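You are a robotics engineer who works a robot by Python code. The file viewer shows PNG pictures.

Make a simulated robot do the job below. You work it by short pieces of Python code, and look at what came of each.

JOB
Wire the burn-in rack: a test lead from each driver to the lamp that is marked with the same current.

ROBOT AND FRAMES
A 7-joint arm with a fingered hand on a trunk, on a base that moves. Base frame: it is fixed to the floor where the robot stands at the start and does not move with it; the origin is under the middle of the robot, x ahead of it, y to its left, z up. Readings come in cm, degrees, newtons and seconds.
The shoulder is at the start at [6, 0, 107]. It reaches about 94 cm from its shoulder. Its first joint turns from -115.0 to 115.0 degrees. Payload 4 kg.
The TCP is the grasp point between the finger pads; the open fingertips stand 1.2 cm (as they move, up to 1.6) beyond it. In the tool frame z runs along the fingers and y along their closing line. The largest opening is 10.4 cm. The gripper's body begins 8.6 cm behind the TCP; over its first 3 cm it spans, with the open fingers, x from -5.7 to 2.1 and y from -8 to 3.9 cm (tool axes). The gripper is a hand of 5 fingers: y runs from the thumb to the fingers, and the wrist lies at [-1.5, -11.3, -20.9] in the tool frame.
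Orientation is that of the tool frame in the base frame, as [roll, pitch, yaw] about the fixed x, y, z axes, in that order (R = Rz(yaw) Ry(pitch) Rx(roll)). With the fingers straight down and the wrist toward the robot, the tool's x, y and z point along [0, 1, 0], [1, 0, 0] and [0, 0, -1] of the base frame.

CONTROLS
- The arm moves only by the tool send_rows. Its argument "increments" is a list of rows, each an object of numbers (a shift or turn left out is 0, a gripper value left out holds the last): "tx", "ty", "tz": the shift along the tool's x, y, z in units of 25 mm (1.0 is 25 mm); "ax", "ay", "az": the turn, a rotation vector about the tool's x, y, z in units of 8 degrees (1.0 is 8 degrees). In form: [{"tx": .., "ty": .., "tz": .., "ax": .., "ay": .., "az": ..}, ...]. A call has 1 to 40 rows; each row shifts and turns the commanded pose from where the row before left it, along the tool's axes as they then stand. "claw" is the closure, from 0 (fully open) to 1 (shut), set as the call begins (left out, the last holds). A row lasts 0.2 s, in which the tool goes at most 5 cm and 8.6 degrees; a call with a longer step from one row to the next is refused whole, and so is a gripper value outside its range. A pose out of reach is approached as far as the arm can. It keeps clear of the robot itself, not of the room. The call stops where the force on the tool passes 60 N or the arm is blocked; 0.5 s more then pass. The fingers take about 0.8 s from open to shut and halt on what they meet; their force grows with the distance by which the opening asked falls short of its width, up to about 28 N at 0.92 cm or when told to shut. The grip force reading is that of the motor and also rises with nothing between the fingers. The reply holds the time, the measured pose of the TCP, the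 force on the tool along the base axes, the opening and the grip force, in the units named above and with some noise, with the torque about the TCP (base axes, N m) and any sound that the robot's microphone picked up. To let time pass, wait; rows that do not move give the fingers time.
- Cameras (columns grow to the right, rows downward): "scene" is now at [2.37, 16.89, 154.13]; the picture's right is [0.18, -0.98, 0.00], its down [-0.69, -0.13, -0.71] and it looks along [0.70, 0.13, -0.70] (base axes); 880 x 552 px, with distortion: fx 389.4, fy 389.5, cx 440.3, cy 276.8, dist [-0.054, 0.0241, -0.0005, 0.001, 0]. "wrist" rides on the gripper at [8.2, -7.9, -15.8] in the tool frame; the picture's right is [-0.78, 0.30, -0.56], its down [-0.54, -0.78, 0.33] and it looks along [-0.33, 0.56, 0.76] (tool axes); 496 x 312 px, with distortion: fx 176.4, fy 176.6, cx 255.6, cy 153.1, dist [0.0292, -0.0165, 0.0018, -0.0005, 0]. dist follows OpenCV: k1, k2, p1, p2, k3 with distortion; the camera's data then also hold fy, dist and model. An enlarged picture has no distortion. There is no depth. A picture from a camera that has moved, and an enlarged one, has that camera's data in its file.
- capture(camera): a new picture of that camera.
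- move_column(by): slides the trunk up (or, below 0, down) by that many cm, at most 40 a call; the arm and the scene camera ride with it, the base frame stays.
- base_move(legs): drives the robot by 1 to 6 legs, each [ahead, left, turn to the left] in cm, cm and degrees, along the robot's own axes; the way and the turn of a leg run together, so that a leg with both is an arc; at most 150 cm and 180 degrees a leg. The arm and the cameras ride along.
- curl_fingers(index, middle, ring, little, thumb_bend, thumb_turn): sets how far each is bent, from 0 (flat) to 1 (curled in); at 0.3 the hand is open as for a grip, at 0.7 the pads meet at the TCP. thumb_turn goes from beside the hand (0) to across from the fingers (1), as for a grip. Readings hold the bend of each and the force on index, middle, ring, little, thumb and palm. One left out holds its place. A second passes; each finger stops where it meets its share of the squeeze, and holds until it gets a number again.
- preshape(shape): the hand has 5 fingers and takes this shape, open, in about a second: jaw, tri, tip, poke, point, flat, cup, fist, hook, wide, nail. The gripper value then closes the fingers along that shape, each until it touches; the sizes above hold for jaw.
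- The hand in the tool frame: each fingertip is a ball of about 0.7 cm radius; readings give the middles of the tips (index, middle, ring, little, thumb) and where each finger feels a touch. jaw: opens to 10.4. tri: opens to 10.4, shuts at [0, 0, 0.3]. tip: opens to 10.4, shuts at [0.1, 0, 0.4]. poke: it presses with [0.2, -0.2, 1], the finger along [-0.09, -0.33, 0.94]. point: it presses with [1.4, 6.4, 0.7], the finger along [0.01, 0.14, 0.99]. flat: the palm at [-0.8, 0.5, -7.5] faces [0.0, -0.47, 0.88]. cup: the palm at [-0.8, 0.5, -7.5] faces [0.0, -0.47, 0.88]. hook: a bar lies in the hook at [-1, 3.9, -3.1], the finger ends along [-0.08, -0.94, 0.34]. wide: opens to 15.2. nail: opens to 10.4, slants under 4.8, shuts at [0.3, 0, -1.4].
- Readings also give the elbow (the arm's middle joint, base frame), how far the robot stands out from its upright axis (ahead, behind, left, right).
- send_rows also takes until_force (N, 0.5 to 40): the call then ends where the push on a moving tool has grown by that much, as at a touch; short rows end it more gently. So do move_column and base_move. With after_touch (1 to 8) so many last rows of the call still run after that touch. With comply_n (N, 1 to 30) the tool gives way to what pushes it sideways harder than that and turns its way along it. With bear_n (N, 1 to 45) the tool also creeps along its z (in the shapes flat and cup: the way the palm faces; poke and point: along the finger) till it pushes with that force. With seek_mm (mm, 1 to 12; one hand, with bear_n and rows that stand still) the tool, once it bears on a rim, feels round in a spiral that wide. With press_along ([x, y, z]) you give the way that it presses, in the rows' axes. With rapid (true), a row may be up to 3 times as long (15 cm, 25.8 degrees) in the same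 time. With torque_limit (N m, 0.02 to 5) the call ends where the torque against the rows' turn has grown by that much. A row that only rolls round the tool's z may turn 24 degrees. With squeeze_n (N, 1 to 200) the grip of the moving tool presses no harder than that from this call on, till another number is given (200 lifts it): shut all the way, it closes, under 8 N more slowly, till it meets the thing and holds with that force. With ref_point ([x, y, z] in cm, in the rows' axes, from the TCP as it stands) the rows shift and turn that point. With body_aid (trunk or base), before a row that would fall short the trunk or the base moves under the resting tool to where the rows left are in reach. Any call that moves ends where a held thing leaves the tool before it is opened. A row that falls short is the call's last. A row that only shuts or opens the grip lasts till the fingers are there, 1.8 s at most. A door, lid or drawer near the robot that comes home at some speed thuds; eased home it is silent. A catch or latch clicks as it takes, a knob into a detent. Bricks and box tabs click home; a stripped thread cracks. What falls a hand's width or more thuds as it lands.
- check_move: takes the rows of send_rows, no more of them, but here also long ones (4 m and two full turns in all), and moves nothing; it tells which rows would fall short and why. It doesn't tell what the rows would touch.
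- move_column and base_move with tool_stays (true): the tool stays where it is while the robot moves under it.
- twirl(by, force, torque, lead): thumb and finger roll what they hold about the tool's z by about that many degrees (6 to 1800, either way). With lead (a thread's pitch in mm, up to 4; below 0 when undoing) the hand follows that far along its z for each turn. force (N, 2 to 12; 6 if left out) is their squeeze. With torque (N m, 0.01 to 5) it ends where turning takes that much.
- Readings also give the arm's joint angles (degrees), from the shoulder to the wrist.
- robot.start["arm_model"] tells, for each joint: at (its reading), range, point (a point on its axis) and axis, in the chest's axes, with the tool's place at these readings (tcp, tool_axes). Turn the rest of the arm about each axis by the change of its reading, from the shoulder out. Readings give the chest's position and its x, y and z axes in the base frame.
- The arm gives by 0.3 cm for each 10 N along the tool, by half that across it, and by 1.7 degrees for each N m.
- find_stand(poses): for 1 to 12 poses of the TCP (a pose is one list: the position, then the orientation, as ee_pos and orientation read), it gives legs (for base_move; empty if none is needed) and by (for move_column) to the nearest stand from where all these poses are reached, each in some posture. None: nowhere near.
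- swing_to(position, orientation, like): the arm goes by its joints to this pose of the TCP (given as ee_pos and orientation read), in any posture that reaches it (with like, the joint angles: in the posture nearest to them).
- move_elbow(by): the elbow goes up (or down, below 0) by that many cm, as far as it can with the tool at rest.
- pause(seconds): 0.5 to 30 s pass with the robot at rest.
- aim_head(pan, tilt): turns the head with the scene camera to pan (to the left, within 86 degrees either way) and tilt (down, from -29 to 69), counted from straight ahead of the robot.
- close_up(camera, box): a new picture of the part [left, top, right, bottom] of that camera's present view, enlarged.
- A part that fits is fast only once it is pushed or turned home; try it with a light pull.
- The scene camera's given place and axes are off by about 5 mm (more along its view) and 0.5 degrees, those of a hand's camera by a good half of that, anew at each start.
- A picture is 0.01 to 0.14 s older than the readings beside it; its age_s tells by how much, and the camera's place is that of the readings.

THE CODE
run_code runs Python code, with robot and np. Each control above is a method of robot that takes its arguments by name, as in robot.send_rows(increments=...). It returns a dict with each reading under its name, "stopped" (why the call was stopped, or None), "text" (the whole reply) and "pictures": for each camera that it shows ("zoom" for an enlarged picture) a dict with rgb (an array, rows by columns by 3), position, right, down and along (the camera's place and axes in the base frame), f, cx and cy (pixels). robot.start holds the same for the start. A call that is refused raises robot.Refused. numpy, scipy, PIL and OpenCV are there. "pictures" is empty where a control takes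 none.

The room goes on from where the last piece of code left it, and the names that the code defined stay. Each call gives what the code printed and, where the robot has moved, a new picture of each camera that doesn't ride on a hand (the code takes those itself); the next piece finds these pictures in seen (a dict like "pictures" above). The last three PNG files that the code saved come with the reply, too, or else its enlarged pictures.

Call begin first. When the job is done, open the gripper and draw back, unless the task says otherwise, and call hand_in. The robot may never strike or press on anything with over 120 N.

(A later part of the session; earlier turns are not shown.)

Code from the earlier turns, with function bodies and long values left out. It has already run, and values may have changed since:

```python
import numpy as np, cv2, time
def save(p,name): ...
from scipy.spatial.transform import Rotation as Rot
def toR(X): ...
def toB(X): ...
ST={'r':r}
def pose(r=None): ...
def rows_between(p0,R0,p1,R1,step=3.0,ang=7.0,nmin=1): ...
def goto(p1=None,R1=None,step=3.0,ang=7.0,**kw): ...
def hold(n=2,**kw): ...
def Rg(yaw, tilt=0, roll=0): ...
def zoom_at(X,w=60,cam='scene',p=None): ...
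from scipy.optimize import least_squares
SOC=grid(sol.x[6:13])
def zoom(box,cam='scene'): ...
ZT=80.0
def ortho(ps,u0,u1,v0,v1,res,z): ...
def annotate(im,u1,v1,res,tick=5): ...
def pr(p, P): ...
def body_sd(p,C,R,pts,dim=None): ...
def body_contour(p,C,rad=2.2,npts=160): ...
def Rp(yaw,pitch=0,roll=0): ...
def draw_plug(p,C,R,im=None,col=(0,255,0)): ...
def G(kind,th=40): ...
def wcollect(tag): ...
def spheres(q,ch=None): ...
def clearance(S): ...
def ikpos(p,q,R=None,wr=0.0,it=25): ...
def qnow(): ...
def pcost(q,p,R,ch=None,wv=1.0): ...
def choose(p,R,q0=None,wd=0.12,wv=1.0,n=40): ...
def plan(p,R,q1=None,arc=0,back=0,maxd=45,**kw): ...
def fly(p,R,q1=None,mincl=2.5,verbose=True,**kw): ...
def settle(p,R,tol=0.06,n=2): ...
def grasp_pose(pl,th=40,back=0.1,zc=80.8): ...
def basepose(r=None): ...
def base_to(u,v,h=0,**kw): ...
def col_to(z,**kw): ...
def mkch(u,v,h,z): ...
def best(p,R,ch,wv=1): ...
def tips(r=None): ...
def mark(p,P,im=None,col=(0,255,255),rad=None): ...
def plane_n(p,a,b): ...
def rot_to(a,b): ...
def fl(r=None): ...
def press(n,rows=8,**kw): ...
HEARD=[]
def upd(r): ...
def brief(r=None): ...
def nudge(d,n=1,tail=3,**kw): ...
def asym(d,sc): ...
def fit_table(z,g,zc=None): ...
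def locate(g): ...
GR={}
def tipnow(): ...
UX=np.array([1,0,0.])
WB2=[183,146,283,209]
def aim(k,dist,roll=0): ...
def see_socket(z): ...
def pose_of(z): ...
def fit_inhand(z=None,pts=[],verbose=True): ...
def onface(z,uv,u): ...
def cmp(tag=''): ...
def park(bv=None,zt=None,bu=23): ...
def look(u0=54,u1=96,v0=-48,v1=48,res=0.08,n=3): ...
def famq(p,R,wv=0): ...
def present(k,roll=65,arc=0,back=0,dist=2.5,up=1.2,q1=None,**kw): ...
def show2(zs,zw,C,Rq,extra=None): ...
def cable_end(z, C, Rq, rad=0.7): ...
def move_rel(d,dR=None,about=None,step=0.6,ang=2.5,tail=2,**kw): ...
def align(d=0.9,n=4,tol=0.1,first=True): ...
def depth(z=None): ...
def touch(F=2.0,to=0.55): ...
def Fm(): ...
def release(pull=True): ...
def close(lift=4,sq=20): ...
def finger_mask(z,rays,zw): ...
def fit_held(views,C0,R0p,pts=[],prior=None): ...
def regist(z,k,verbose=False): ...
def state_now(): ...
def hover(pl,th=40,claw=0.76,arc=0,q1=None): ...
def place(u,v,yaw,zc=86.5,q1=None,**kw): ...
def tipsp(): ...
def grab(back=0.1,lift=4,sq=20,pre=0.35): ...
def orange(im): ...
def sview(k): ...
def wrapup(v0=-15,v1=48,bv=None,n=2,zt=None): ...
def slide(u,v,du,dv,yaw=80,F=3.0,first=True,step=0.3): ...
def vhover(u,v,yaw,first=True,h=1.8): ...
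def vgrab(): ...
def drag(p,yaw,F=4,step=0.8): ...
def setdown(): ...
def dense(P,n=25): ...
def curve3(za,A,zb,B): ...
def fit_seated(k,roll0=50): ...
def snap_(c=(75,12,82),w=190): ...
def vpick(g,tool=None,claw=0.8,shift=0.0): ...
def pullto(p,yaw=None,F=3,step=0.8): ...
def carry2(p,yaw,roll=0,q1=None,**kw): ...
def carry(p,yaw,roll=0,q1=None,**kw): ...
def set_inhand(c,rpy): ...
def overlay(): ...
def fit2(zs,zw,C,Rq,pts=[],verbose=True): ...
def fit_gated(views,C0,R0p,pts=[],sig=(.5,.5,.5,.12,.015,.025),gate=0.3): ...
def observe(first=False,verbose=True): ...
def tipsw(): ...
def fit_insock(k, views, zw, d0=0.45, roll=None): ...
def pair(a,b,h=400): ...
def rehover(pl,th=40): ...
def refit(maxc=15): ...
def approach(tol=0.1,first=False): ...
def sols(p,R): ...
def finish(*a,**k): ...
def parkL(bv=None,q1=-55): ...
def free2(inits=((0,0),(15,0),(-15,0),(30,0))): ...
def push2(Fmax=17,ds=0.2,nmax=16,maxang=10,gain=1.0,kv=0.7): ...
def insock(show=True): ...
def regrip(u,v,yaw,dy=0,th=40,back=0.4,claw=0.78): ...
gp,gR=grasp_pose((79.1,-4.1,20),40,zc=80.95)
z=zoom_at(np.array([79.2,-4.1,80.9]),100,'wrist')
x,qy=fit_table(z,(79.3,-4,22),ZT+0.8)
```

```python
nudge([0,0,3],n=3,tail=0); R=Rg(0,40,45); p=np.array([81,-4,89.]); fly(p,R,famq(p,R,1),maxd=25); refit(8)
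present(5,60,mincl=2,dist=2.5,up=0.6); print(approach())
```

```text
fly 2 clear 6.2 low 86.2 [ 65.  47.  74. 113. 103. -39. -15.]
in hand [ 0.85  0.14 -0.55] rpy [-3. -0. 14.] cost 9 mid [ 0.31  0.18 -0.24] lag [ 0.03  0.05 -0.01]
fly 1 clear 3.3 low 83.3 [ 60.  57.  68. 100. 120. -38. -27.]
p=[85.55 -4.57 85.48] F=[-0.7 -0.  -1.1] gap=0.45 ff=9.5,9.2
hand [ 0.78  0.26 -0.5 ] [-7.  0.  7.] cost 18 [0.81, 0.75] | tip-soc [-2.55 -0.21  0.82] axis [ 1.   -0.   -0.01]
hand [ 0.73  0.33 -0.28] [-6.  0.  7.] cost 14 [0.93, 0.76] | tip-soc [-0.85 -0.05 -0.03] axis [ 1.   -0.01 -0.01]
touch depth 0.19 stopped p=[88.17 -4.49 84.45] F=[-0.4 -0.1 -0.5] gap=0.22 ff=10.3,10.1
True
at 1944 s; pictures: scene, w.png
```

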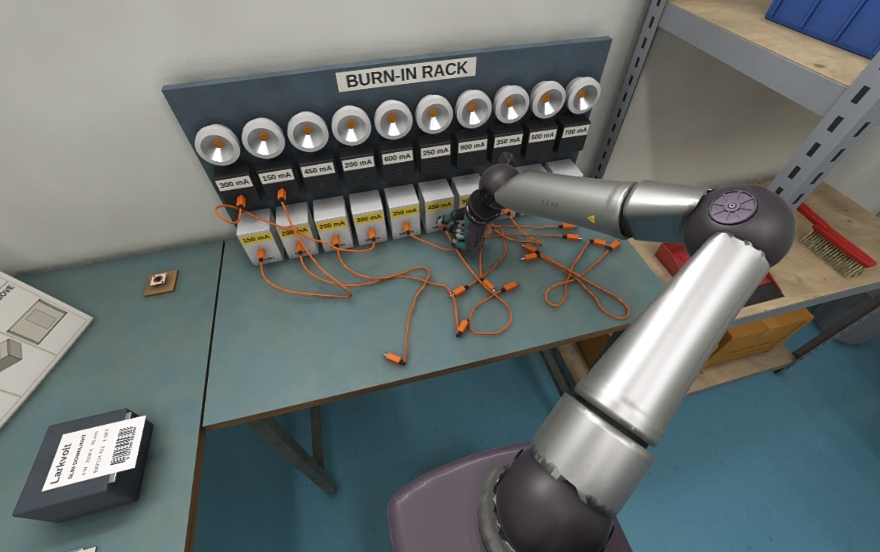

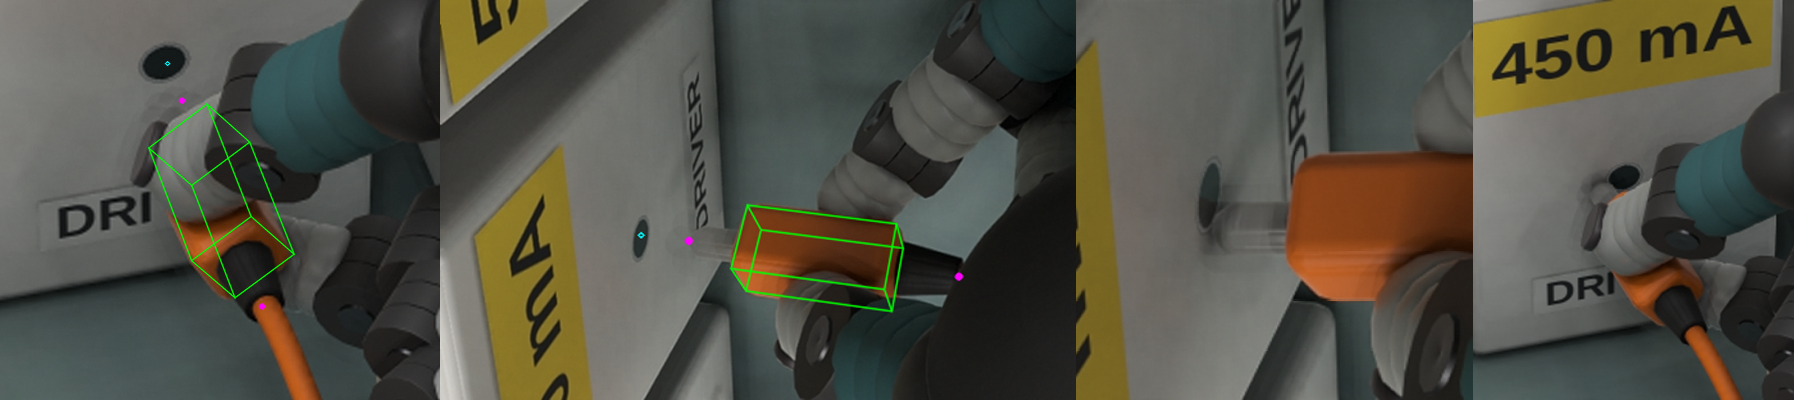

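```python
def fit_gated(views,C0,R0p,pts=[],sig=(.4,.4,.1,.12,.1,.04),gate=0.3):
    cs=[]
    for z in views:
        c=body_contour(z,C0,npts=200)
        if c is not None:
            c=c[finger_mask(z,c,views[-1])]
            if len(c)>10: cs.append((z,c))
    Rpl=pose()[1]@G('n',GR['th']).T
    un=lambda x:(C0+Rpl@x[:3],Rot.from_rotvec(Rpl@x[3:]).as_matrix()@R0p)
    def rob(r,s): return np.sign(r)*s*np.sqrt(np.log1p((r/s)**2))
    def f(x,sc,cs):
        C,R=un(x); out=[rob(body_sd(z,C,R,c)/0.03,sc)*0.35 for z,c in cs]
        for z,s,uv in pts:
            X=C+R[:,0]*s; d=(toB(X)-z['position'])@z['along']; out.append(rob((pr(z,X)-uv)*d/z['f']/0.05,3))
        return np.concatenate(out+[x/np.array(sig)*np.array([1,1,2,1,1,1])])
    x=np.zeros(6)
    for sc in (5,2.5,1.3): s=least_squares(f,x,args=(sc,cs),max_nfev=25,x_scale=np.array(sig)); x=s.x
    C,R=un(x); GR['inl']=[round(float(np.mean(np.abs(body_sd(z,C,R,c))<0.07)),2) for z,c in cs]
    return C,R,s.cost
nudge([-1.0,0,0],n=3); print(brief(),tipsp().ravel())
for pt in (0,8,16):
    set_inhand([0.75,0.2,-0.6],[-4,pt,9]); observe()
save({'rgb':GR['ima']},'w.png')
```

```text
p=[87.17 -4.46 84.66] F=[ 0.   0.2 -0.1] gap=0.22 ff=10.4,10.3 [ 0.46 -0.98 -0.25  0.05  1.08 -0.35]
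hand [ 0.64  0.29 -0.64] [-11.   3.  12.] cost 13 [0.83, 0.82] | tip-soc [-0.93  0.3   0.11] axis [1.   0.09 0.04]
hand [ 0.65  0.28 -0.67] [-11.   5.  12.] cost 15 [0.83, 0.82] | tip-soc [-0.93  0.37  0.03] axis [0.99 0.11 0.02]
hand [ 0.67  0.26 -0.71] [-11.   9.  10.] cost 32 [0.84, 0.8] | tip-soc [-0.93  0.5  -0.16] axis [ 0.99  0.16 -0.05]
at 1946 s; pictures: scene, w.png
```

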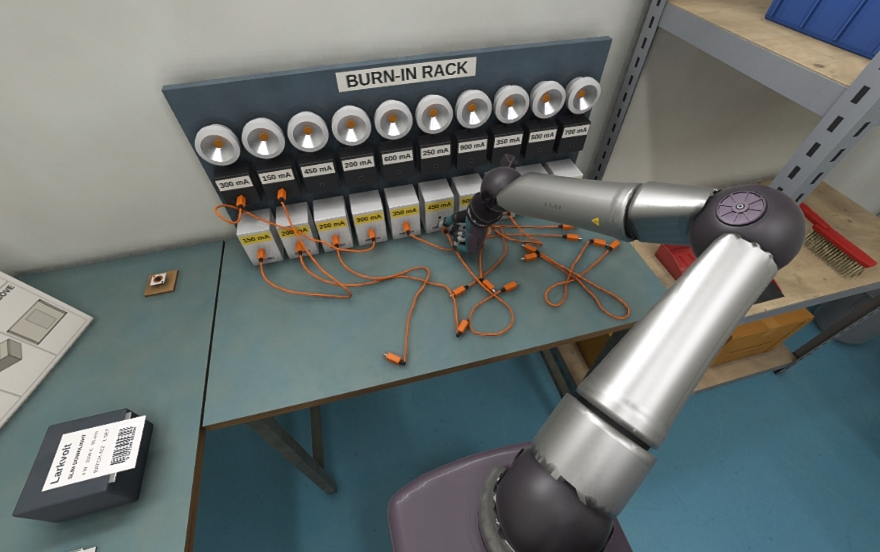

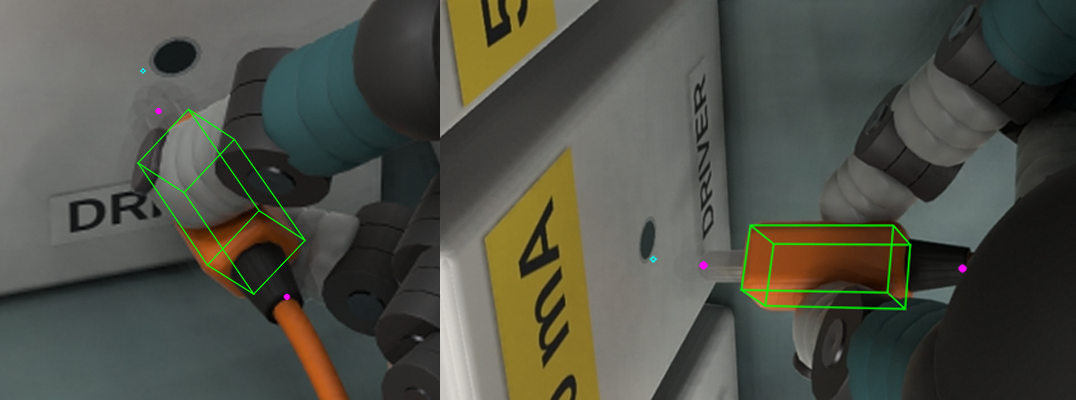

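```python
set_inhand([0.66,0.27,-0.66],[-11,7,11]); print(approach())
```

```text
hand [ 0.67  0.26 -0.68] [-11.   5.  13.] cost 11 [0.82, 0.82] | tip-soc [-0.92  0.4   0.03] axis [0.99 0.12 0.03]
hand [ 0.66  0.27 -0.65] [-11.   6.  13.] cost 13 [0.72, 0.81] | tip-soc [-0.99  0.31 -0.05] axis [ 1.    0.02 -0.01]
hand [ 0.67  0.26 -0.7 ] [-11.   6.  12.] cost 14 [0.71, 0.82] | tip-soc [-0.97  0.05  0.02] axis [ 1.    0.01 -0.01]
touch depth 0.07 stopped p=[88.22 -4.5  84.76] F=[-0.5 -0.6 -0.5] gap=0.16 ff=11.2,11.7
True
at 1953 s; pictures: scene, w.png
```

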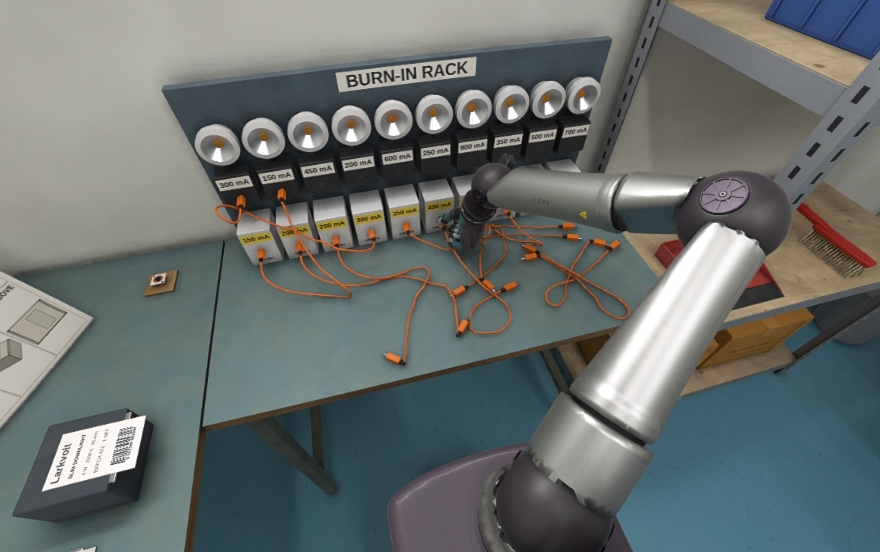

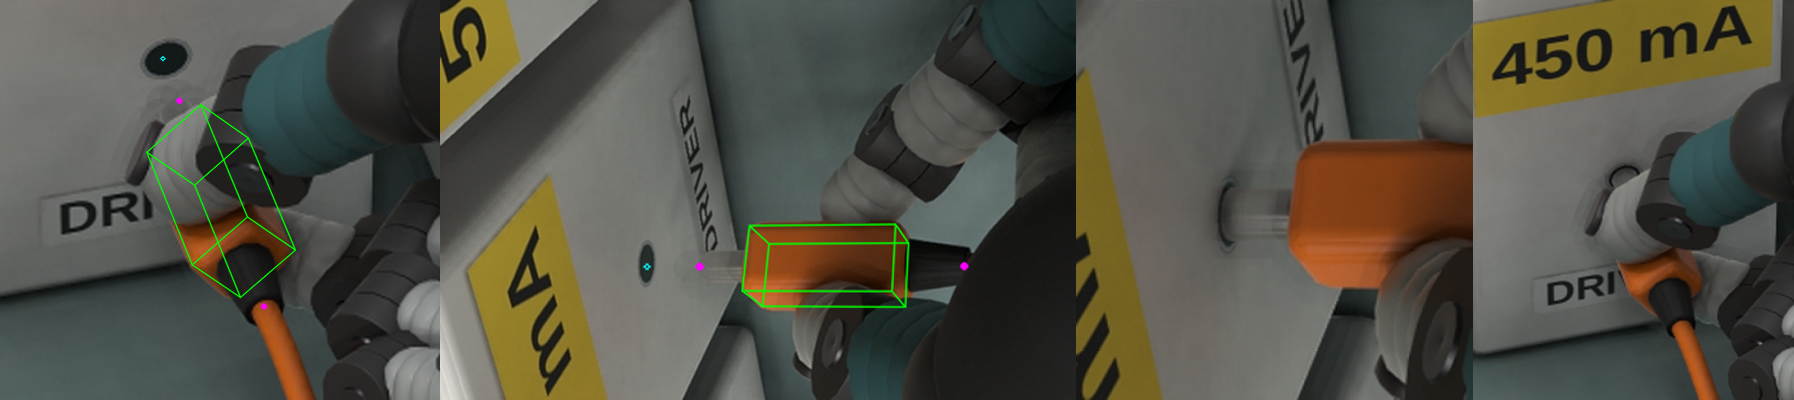

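```python
print(finish(-42,25,3,n=3))
```

```text
s 0.2 th 0 lat 0.00 0.00 | depth 0.11 tilt b 9 n 0 cost 22 | tips [-2.6 -2.6] F [-1.4  0.2  0.5] 
s 0.2 th 0 lat 0.16 -0.00 | depth 0.08 tilt b 6 n 0 cost 23 | tips [-2.5 -2.5] F [-1.  -1.  -1.1] 
s 0.2 th 2 lat 0.32 0.00 | depth 0.15 tilt b -3 n -0 cost 21 | tips [-2.5 -2.5] F [-2.4 -1.2 -0. ] 
s 0.4 th 4 lat 0.23 0.00 | depth 0.19 tilt b -6 n -2 cost 14 | tips [-2.4 -2.4] F [-2.9 -2.  -0.4] 
s 0.4 th 5 lat 0.07 -0.00 | depth 0.27 tilt b -3 n -3 cost 16 | tips [-2.5 -2.5] F [-2.6 -1.5 -0.2] 
s 0.6 th 5 lat 0.00 -0.00 | depth 0.31 tilt b 0 n -2 cost 20 | tips [-2.3 -2.3] F [-4.5 -1.9 -0.2] 
s 0.8 th 5 lat 0.00 -0.00 | depth 0.35 tilt b 1 n 1 cost 20 | tips [-2.3 -2.2] F [-6.7 -1.4 -0. ] 
s 1.0 th 6 lat 0.00 -0.00 | depth 0.49 tilt b 2 n 1 cost 18 | tips [-2.  -2.1] F [-8.7 -1.6  0.8] 
s 1.2 th 9 lat 0.05 -0.00 | depth 0.69 tilt b -3 n 0 cost 20 | tips [-1.9 -1.8] F [-9.6 -1.4  1.4] 
HEARD 1963.6 snap
s 1.4 th 7 lat -0.04 -0.00 | depth 0.78 tilt b -0 n -0 cost 23 | tips [-1.6 -1.6] F [-9.3 -0.2  0.7] SNAP
extra depth 0.97 yaw -1 pitch 1 roll -13 cost 28 F [-13.6  -0.    1.9]
pull p=[89.06 -4.5  84.92] F=[ 3.5  2.1 -0.6] gap=0.02 ff=20.6,21.1 depth 1.01
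p=[85.47 -5.92 90.56] F=[-0.6  0.4 -0.1] gap=2.43 ff=0.1,0.0
base [23.2   3.5   0.05]
True
at 1980 s; pictures: scene, p.png, map.png
```

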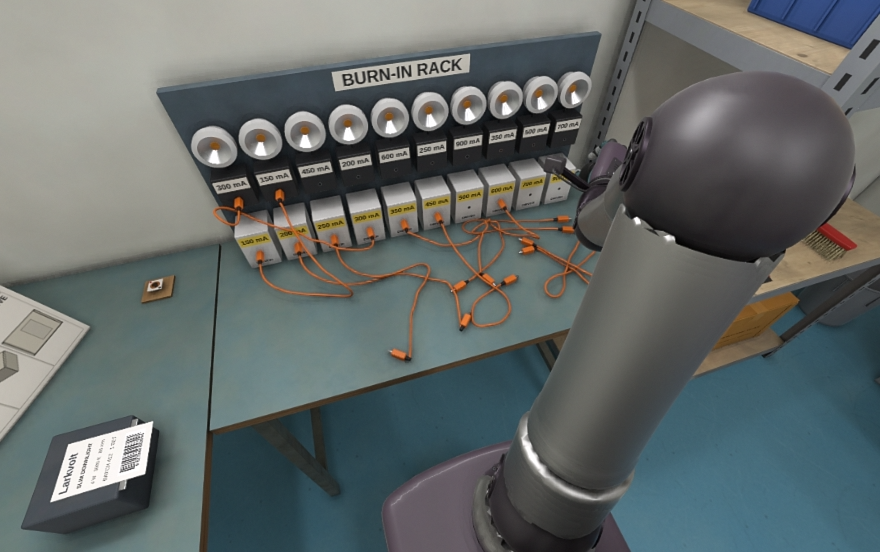

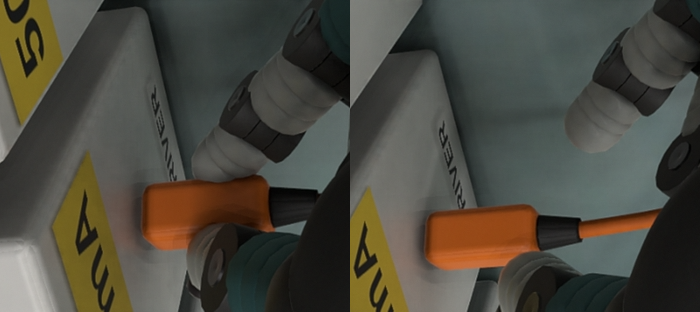

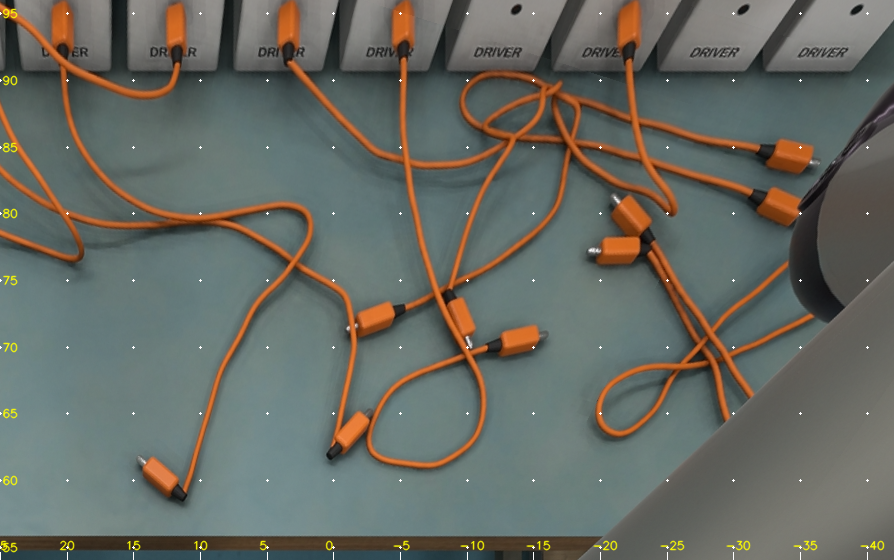

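```python
zs=zoom_at(np.array([68,-10,81.]),90)
hold(3,claw=0.8); vhover(67,-10.9,10,h=3)
zw=zoom_at(np.array([68,-10.5,81]),170,'wrist')
a=ortho([zs],60,76,-18,-2,0.03,ZT+0.2); b=ortho([zw],60,76,-18,-2,0.03,ZT+0.2)
save({'rgb':np.hstack([annotate(a,76,-2,0.03),annotate(b,76,-2,0.03)])},'w.png'); print(toR(zs['position']),toR(zw['position']))
```

```text
fly 3 clear 7.9 low 87.9 [ 32.  16.  30. 117. 123. -55. -66.]
[ 24.73  15.9  144.97] [72.83 -2.19 99.84]
at 1988 s; pictures: scene, w.png
```

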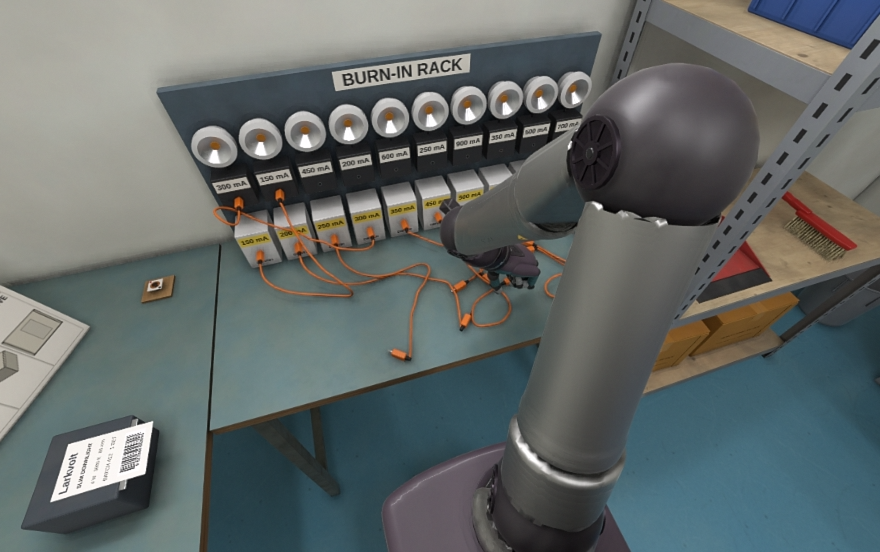

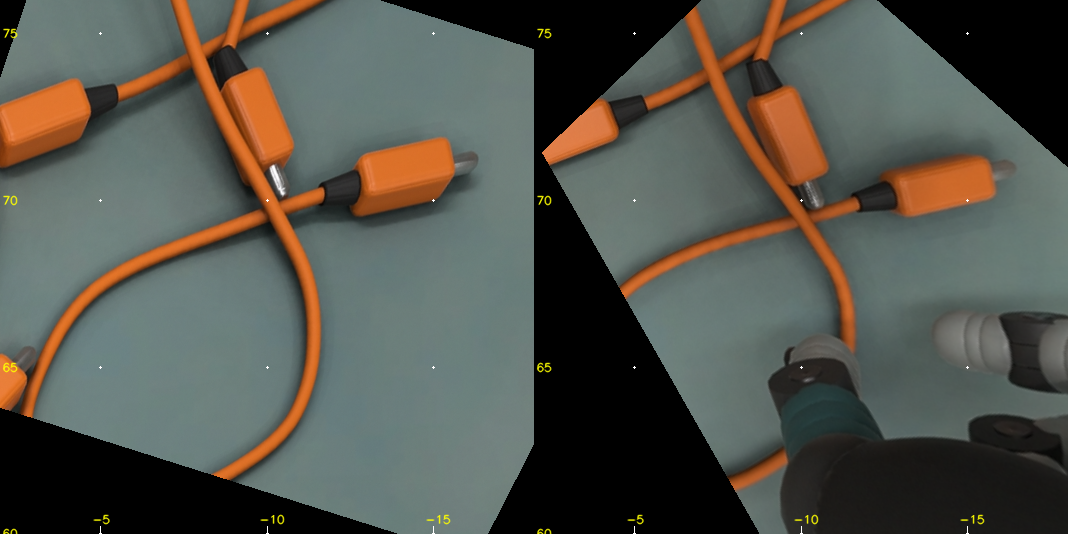

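```python
nudge([0,0,2],n=2,tail=0); vhover(77.5,-6.0,12,first=False,h=4.5); r=nudge([0,0,-4.2],n=8,tail=1,until_force=3); hold(7,claw=1.0,squeeze_n=6); print(brief())
ims=[zoom_at(np.array([76,-7,82]),200,'wrist')['rgb']]
if ST['r']['finger forces'][0]<1:
    pullto((72,-9,84.5),15,F=2.5); pullto((68,-13,85.5),5,F=2.5); ims.append(zoom_at(np.array([70,-13,82]),230,'wrist')['rgb'])
    pullto((68,-19,83.5),0,F=2.5); ims.append(zoom_at(np.array([70,-15,81]),260,'wrist')['rgb'])
save({'rgb':np.hstack(ims)},'w.png')
```

```text
p=[77.54 -6.19 81.37] F=[ 0.1 -0.1 -0.1] gap=0.01 ff=0.1,0.0
p=[72.11 -9.04 84.61] F=[ 0.   0.2 -0.2] gap=0.01 ff=0.0,0.1 [ 25.  28.  27. 112. 114. -54. -60.]
p=[ 68.04 -12.97  85.47] F=[-0.2  0.2  0. ] gap=0.01 ff=0.0,0.0 [ 30.  23.  25. 115. 119. -54. -59.]
p=[ 67.89 -19.05  83.39] F=[-0.1 -0.2  0.2] gap=0.01 ff=0.0,0.0 [ 34.  28.  21. 112. 116. -51. -59.]
at 2008 s; pictures: scene, w.png
```

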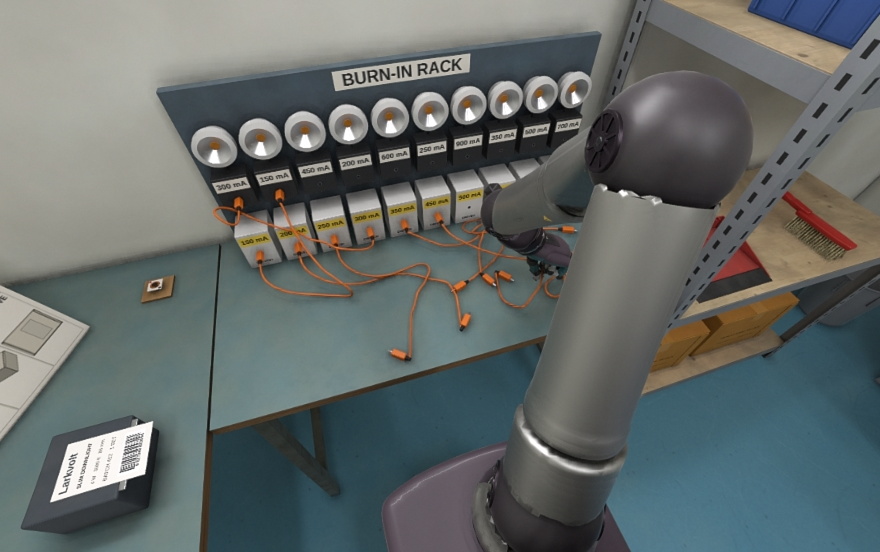

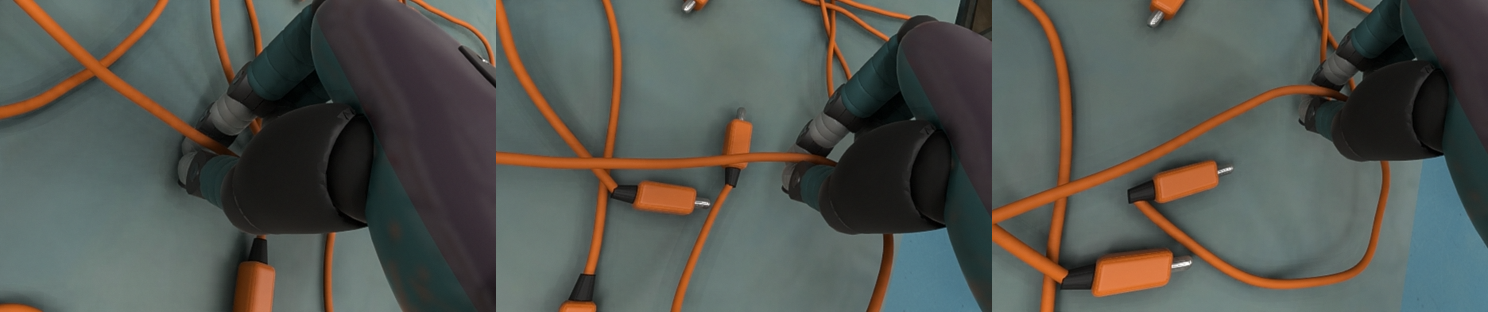

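```python
pullto((69,-19.5,81.5),0,F=2.5); hold(5,claw=0.74); nudge([0,0,7],n=6,tail=1); park(); look(54,94,-35,18,0.05,2)
```

```text
p=[ 69.12 -19.47  81.62] F=[-0.   0.4  0.5] gap=0.01 ff=0.0,0.0 [ 32.  32.  20. 110. 114. -52. -57.]
at 2020 s; pictures: scene, map.png
```

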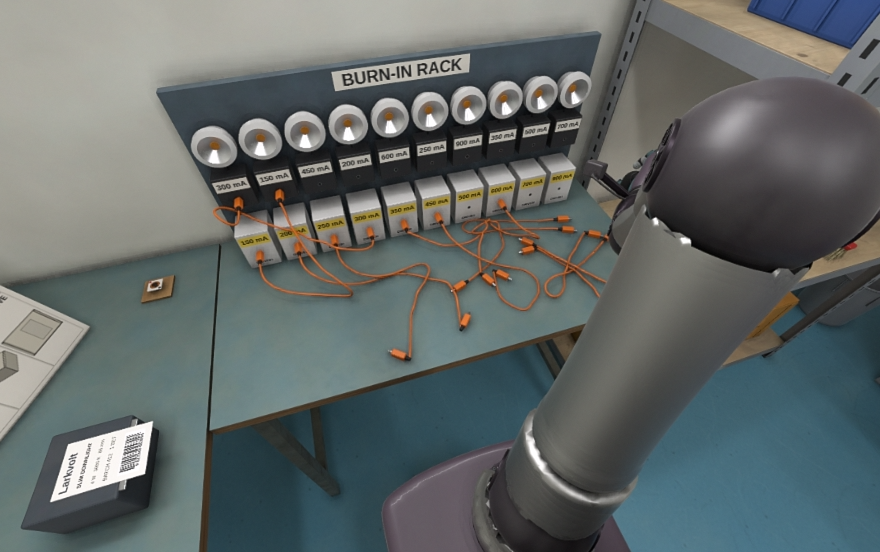

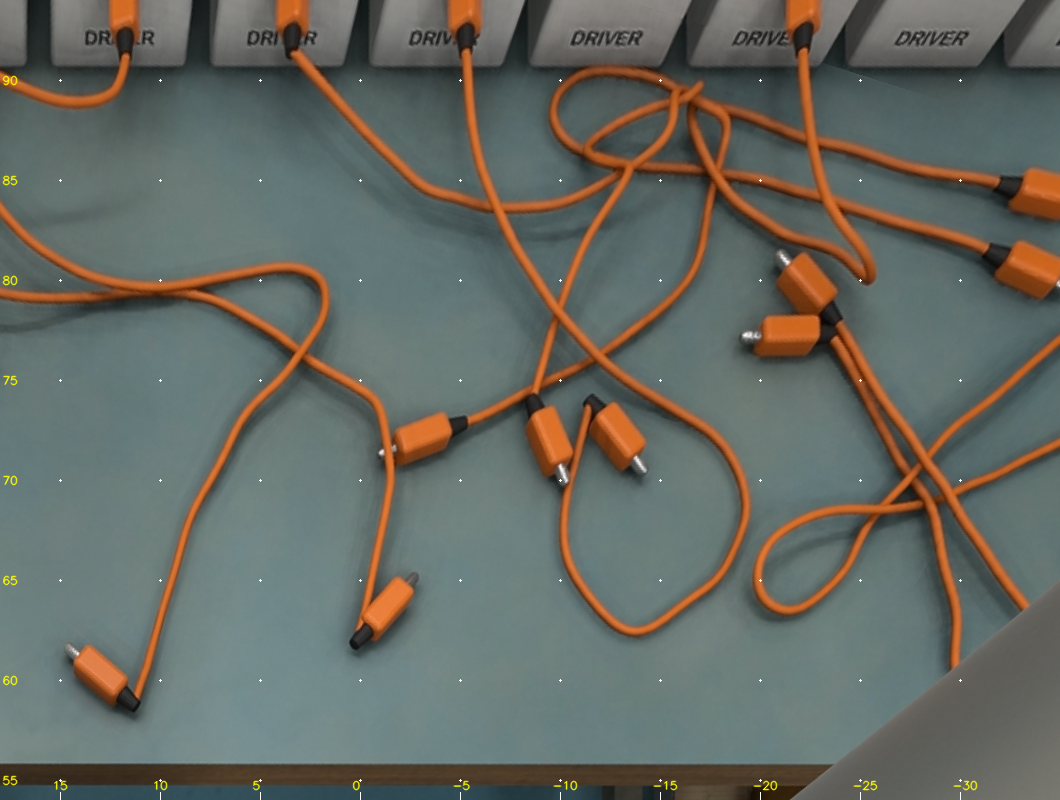

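```python
x=locate((60.4,13,50)); gp,gR=grasp_pose(x,40,0.3,zc=80.95)
S=sols(gp,gR)
for c,q in S[:6]: print(round(c),np.round(q))
hover(x,40,claw=0.78); grab(back=0.4); refit()
```

```text
locate [60.2  13.   49.55] 0.91
Traceback (most recent call last):
  File "code202", line 4, in <module>
    hover(x,40,claw=0.78); grab(back=0.4); refit()
    ~~~~~^^^^^^^^^^^^^^^^
  File "code64", line 6, in hover
    fly(hp,gR,famq(hp,gR) if q1 is None else q1,arc=arc)
              ~~~~^^^^^^^
  File "code49", line 24, in famq
    if not out: return choose(p,R,wv=wv)
                       ~~~~~~^^^^^^^^^^^
  File "code20", line 35, in choose
    if not c: raise Exception('no posture')
              ^^^^^^^^^^^^^^^^^^^^^^^^^^^^^
Exception: no posture
at 2021 s; pictures: scene, 2725_zoom.png
```

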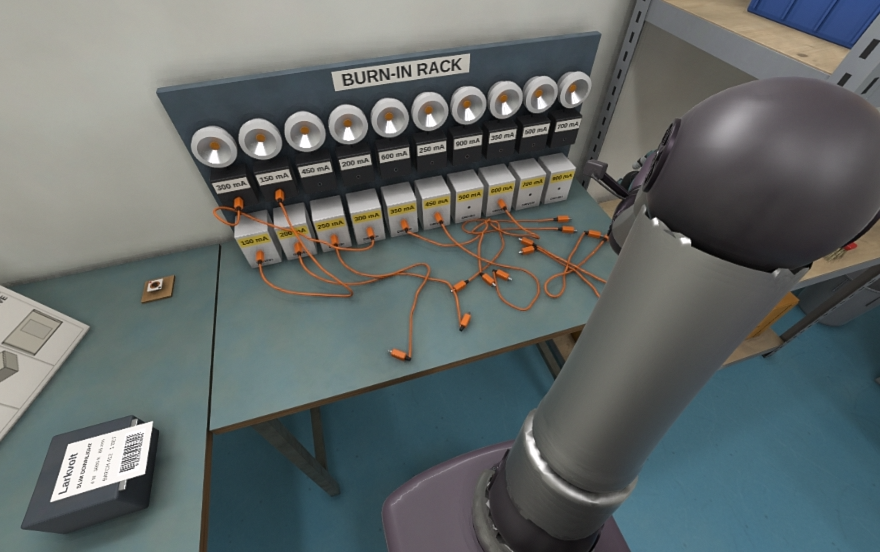

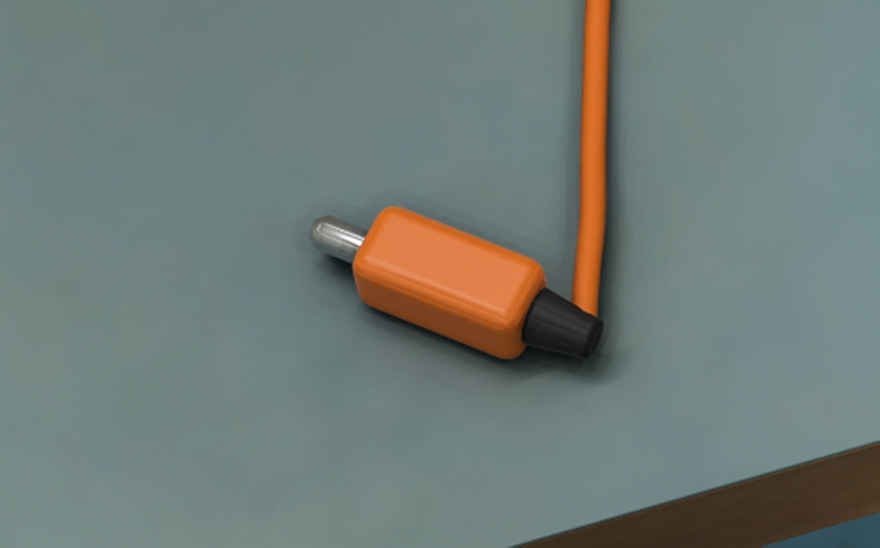

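```python
print(base_to(10,2)); x=locate((60.3,13,50)); gp,gR=grasp_pose(x,40,0.3,zc=80.95)
S=sols(gp,gR)
for c,q in S[:6]: print(round(c),np.round(q))
hover(x,40,claw=0.78); grab(back=0.4); refit()
```

```text
[9.62 1.54 0.15]
locate [60.18 13.   49.51] 0.9
59 [  4.  31.  21. 135.  28. -41.  33.]
59 [ 25.  39.  44. 135.  34. -49.  15.]
59 [ 40.  54.  63. 135.  37. -60.  -3.]
59 [ 49.  77.  77. 135.  35. -74. -25.]
72 [  11.   33.   29.  135. -150.   43. -153.]
91 [  -3.   30.   13.  135. -155.   39. -142.]
fly 2 clear 8.9 low 88.9 [ 43.  24.  66. 134.  57. -36.  -3.]
wrist fit [60.04 12.88 50.06] 0.85 d [-0.13 -0.11  0.55] [ 36.  43.  58. 135.  40. -52.   4.]
touch p=[59.83 12.37 81.31] F=[0.5 0.2 0.4] gap=2.22 ff=0.1,0.4
pre p=[59.97 12.4  81.2 ] F=[-1.1 -0.4  4.7] gap=2.62 ff=0.1,4.8 [ 0.26 -1.92 -0.2   0.23  1.95 -0.17]
closed p=[59.92 12.37 80.94] F=[-0.2 -0.1  2.1] gap=1.54 ff=9.7,10.4
in hand [ 0.59 -0.08 -0.6 ] rpy [-3.  0.  4.] cost 3 mid [ 0.23 -0.04 -0.12] lag [ 0.13 -0.13  0.09]
[ 0.27 -1.2  -0.17  0.2   1.11 -0.07]
in hand [ 0.6  -0.05 -0.6 ] rpy [-5.  0.  4.] cost 2 mid [ 0.23 -0.04 -0.12] lag [0.03 0.06 0.04]
lifted p=[60.03 12.32 85.11] F=[-0.2  0.3  0.1] gap=1.44 ff=6.5,6.5 [ 0.27 -1.2  -0.17  0.2   1.11 -0.07]
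in hand [ 0.59 -0.04 -0.6 ] rpy [-4. -0.  4.] cost 2 mid [ 0.23 -0.04 -0.12] lag [0.03 0.06 0.04]
at 2042 s; pictures: scene, g.png
```

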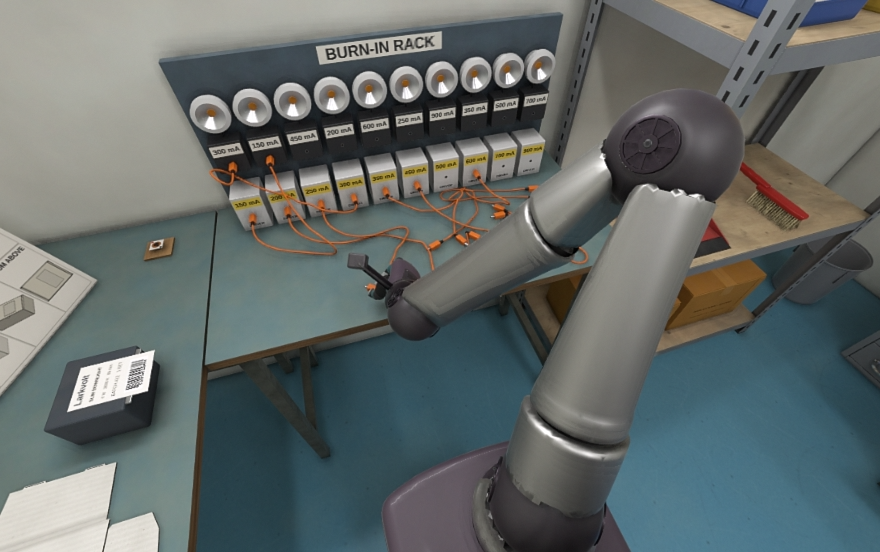

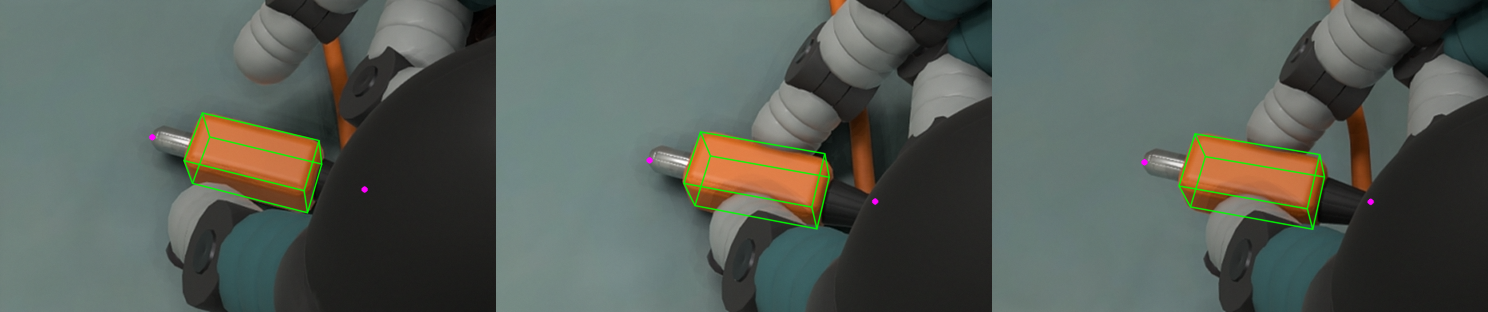

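```python
carry2((62,10,96),35,10); carry2((63,4,101),5,45); print(base_to(23,5)); print(brief()); refit(8)
upd(robot.aim_head(pan=-15,tilt=48)); carry2((80,-1,99),0,55); refit(8); save(zoom_at(np.array([80,5,88.]),260),'z.png')
present(15,60,mincl=2,dist=3.0,up=0.5); print(approach())
```

```text
fly 4 clear 4.4 low 84.4 [ 51.  10.  69. 124. 107. -26. -33.]
p=[62.1   9.84 96.07] F=[-0.4 -0.4 -0.1] gap=1.39 ff=6.5,6.6
fly 2 clear 15.0 low 95.0 [ 78.  37. 100. 113. 124. -51. -26.]
p=[ 62.82   3.96 101.08] F=[ 0.2  0.2 -0.3] gap=1.39 ff=6.7,6.4
[23.16  4.82  0.15]
p=[ 76.44   7.48 101.03] F=[0.8 0.2 0.1] gap=1.39 ff=6.6,6.6
in hand [ 0.63 -0.07 -0.6 ] rpy [-3. -0.  4.] cost 3 mid [ 0.26 -0.07 -0.12] lag [ 0.15 -0.07  0.08]
fly 1 clear 12.8 low 96.5 [ 80.  51.  94. 107. 123. -50. -32.]
p=[80.17 -0.97 99.  ] F=[ 0.4 -0.3  0.2] gap=1.46 ff=7.0,6.8
in hand [ 0.6  -0.02 -0.6 ] rpy [-3. -0.  1.] cost 3 mid [ 0.26 -0.07 -0.12] lag [-0.15 -0.05  0.01]
fly 1 clear 4.6 low 94.7 [ 68.  57.  82.  89. 128. -51. -42.]
p=[88.13 -4.41 97.27] F=[-0.3 -0.3 -0.6] gap=1.3 ff=8.4,8.3
hand [ 0.59  0.08 -0.63] [ 2. -2.  3.] cost 42 [0.62, 0.57] | tip-soc [-3.14 -0.03  0.72] axis [ 1.   -0.02  0.04]
hand [ 0.57  0.09 -0.56] [-1. -0.  2.] cost 14 [0.74, 0.96] | tip-soc [-0.88  0.01  0.05] axis [1.   0.   0.02]
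touch depth 0.21 stopped p=[91.68 -4.34 96.61] F=[-1.3 -0.3 -0.5] gap=1.04 ff=7.2,6.6
True
at 2062 s; pictures: scene, z.png, w.png
```

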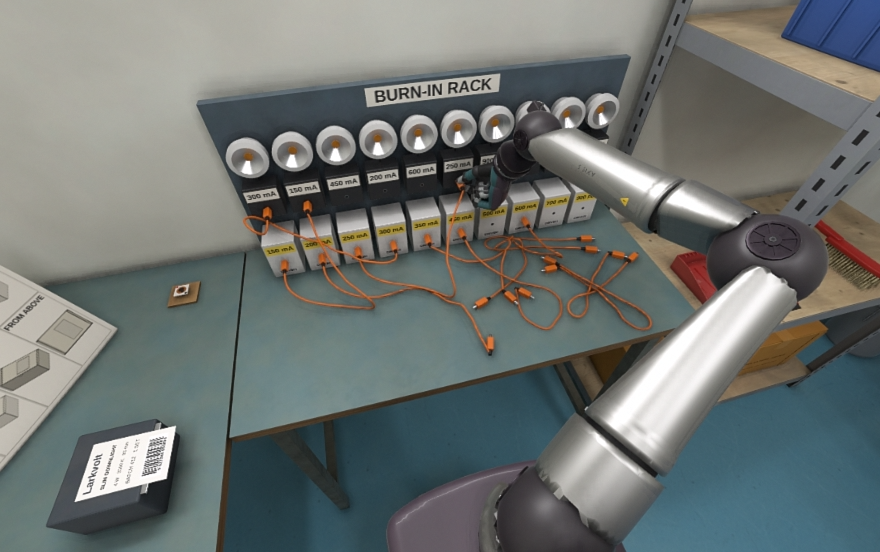

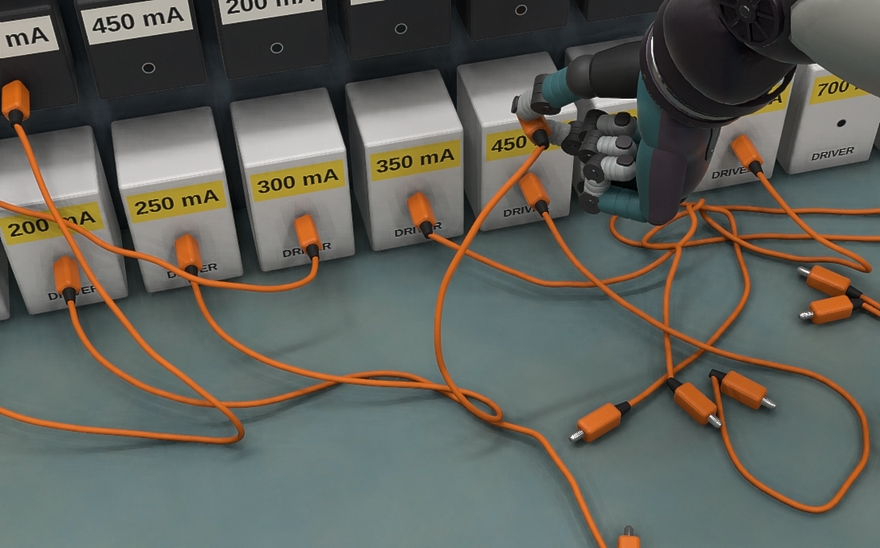

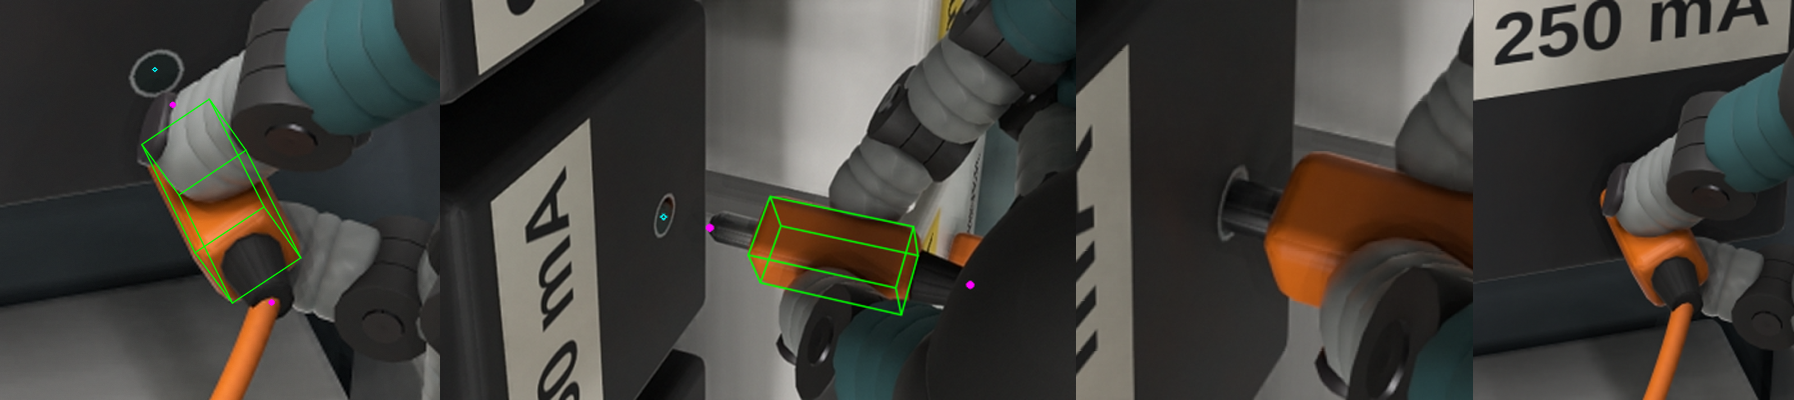

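```python
print(finish(-25,40,8,n=3))
```

```text
s 0.2 th 0 lat 0.00 0.00 | depth 0.31 tilt b -0 n -0 cost 9 | tips [-2. -2.] F [-4.  -0.3  0.1] 
s 0.4 th 1 lat 0.00 0.00 | depth 0.31 tilt b 4 n 3 cost 14 | tips [-2.1 -2.2] F [-4.3 -0.1  1. ] 
s 0.6 th 4 lat 0.12 0.00 | depth 0.42 tilt b -1 n 1 cost 9 | tips [-2. -2.] F [-8.3 -0.7  0.4] 
s 0.8 th 4 lat 0.12 0.00 | depth 0.45 tilt b -1 n 4 cost 10 | tips [-1.9 -1.9] F [-10.1  -1.2  -0.1] 
HEARD 2066.8 snap
s 1.0 th 4 lat 0.12 0.05 | depth 0.93 tilt b -1 n -0 cost 13 | tips [-1.4 -1.3] F [-8.  -0.9 -0.1] SNAP
extra depth 0.85 yaw 0 pitch 1 roll -4 cost 11 F [-13.4  -1.2   0.5]
pull p=[92.16 -4.26 96.68] F=[2.4 0.1 1.2] gap=0.88 ff=16.1,17.0 depth 0.75
p=[ 88.65  -6.29 101.92] F=[ 0.2 -0.3  0.1] gap=2.87 ff=0.0,0.1
base [22.82  7.93  0.25]
True
at 2084 s; pictures: scene, p.png, map.png
```

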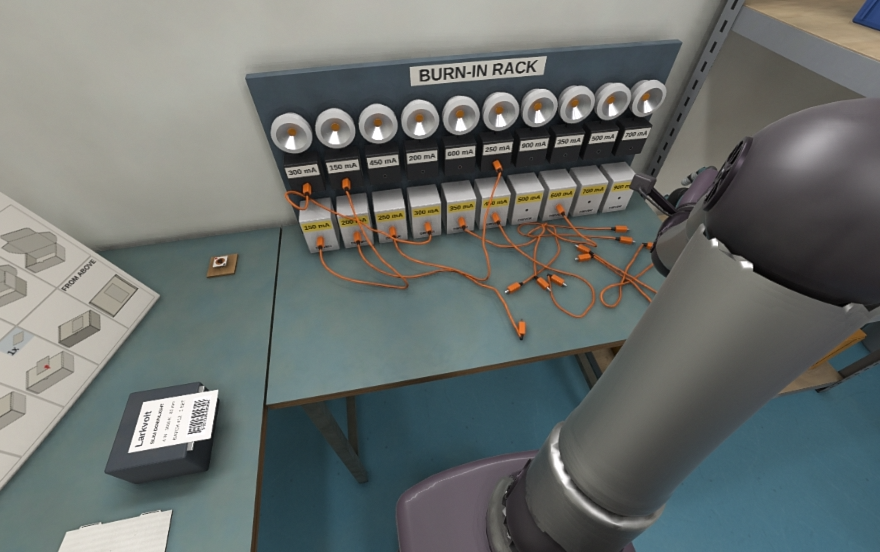

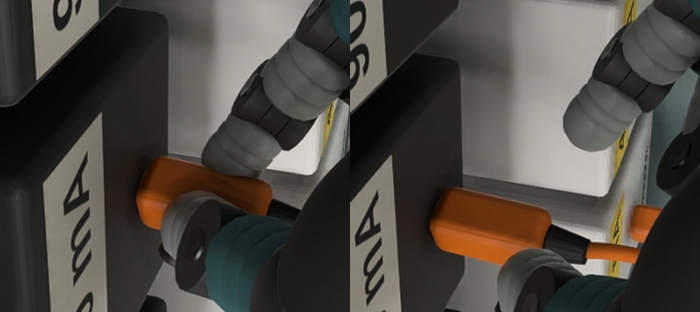

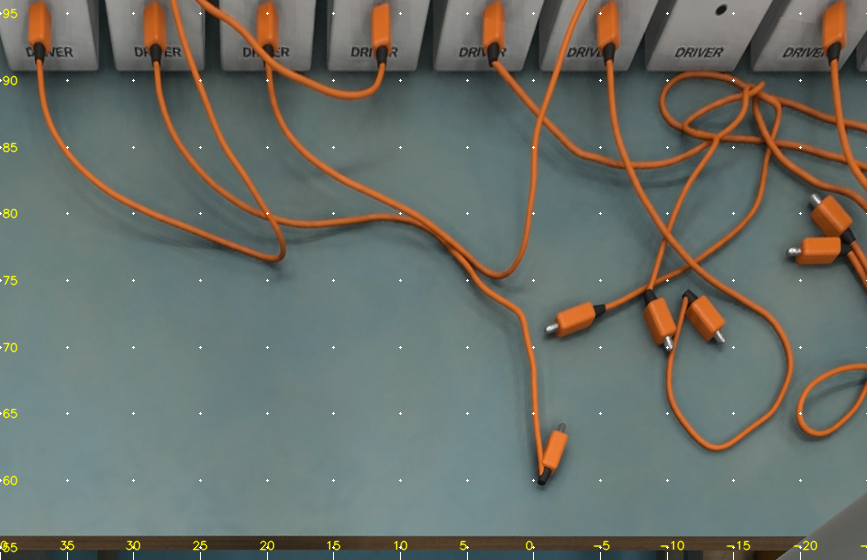

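```python
save(zoom_at(np.array([66,0,81.]),110),'z.png')
```

```text
at 2084 s; pictures: z.png
```

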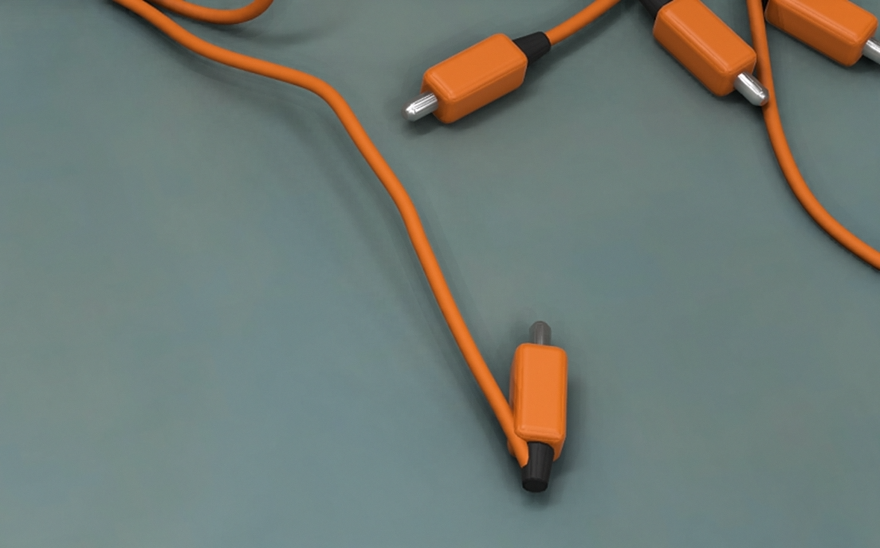

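```python
hold(3,claw=0.76); vhover(66.8,0.5,5,h=2.5); r=nudge([0,0,-2.3],n=6,tail=1,until_force=3); hold(7,claw=1.0,squeeze_n=6); print(brief())
a=zoom_at(np.array([67,0,81]),170,'wrist')
pullto((66,11,81.4),45,F=2.5); b=zoom_at(np.array([66,8,81]),220,'wrist'); hold(4,claw=0.76); nudge([0,0,8],n=6,tail=0); park(); look(54,94,-20,30,0.06,2)
```

```text
fly 3 clear 7.8 low 87.8 [ 21.  17.  30. 116. 128. -64. -56.]
p=[66.79  0.51 81.46] F=[ 0.1 -0.2 -0. ] gap=0.0 ff=0.0,0.0
p=[65.81 10.89 81.49] F=[-0.2 -0.3 -0.4] gap=0.0 ff=0.1,0.0 [ 11.  22.  33. 130. 102. -45. -50.]
at 2113 s; pictures: scene, map.png
```

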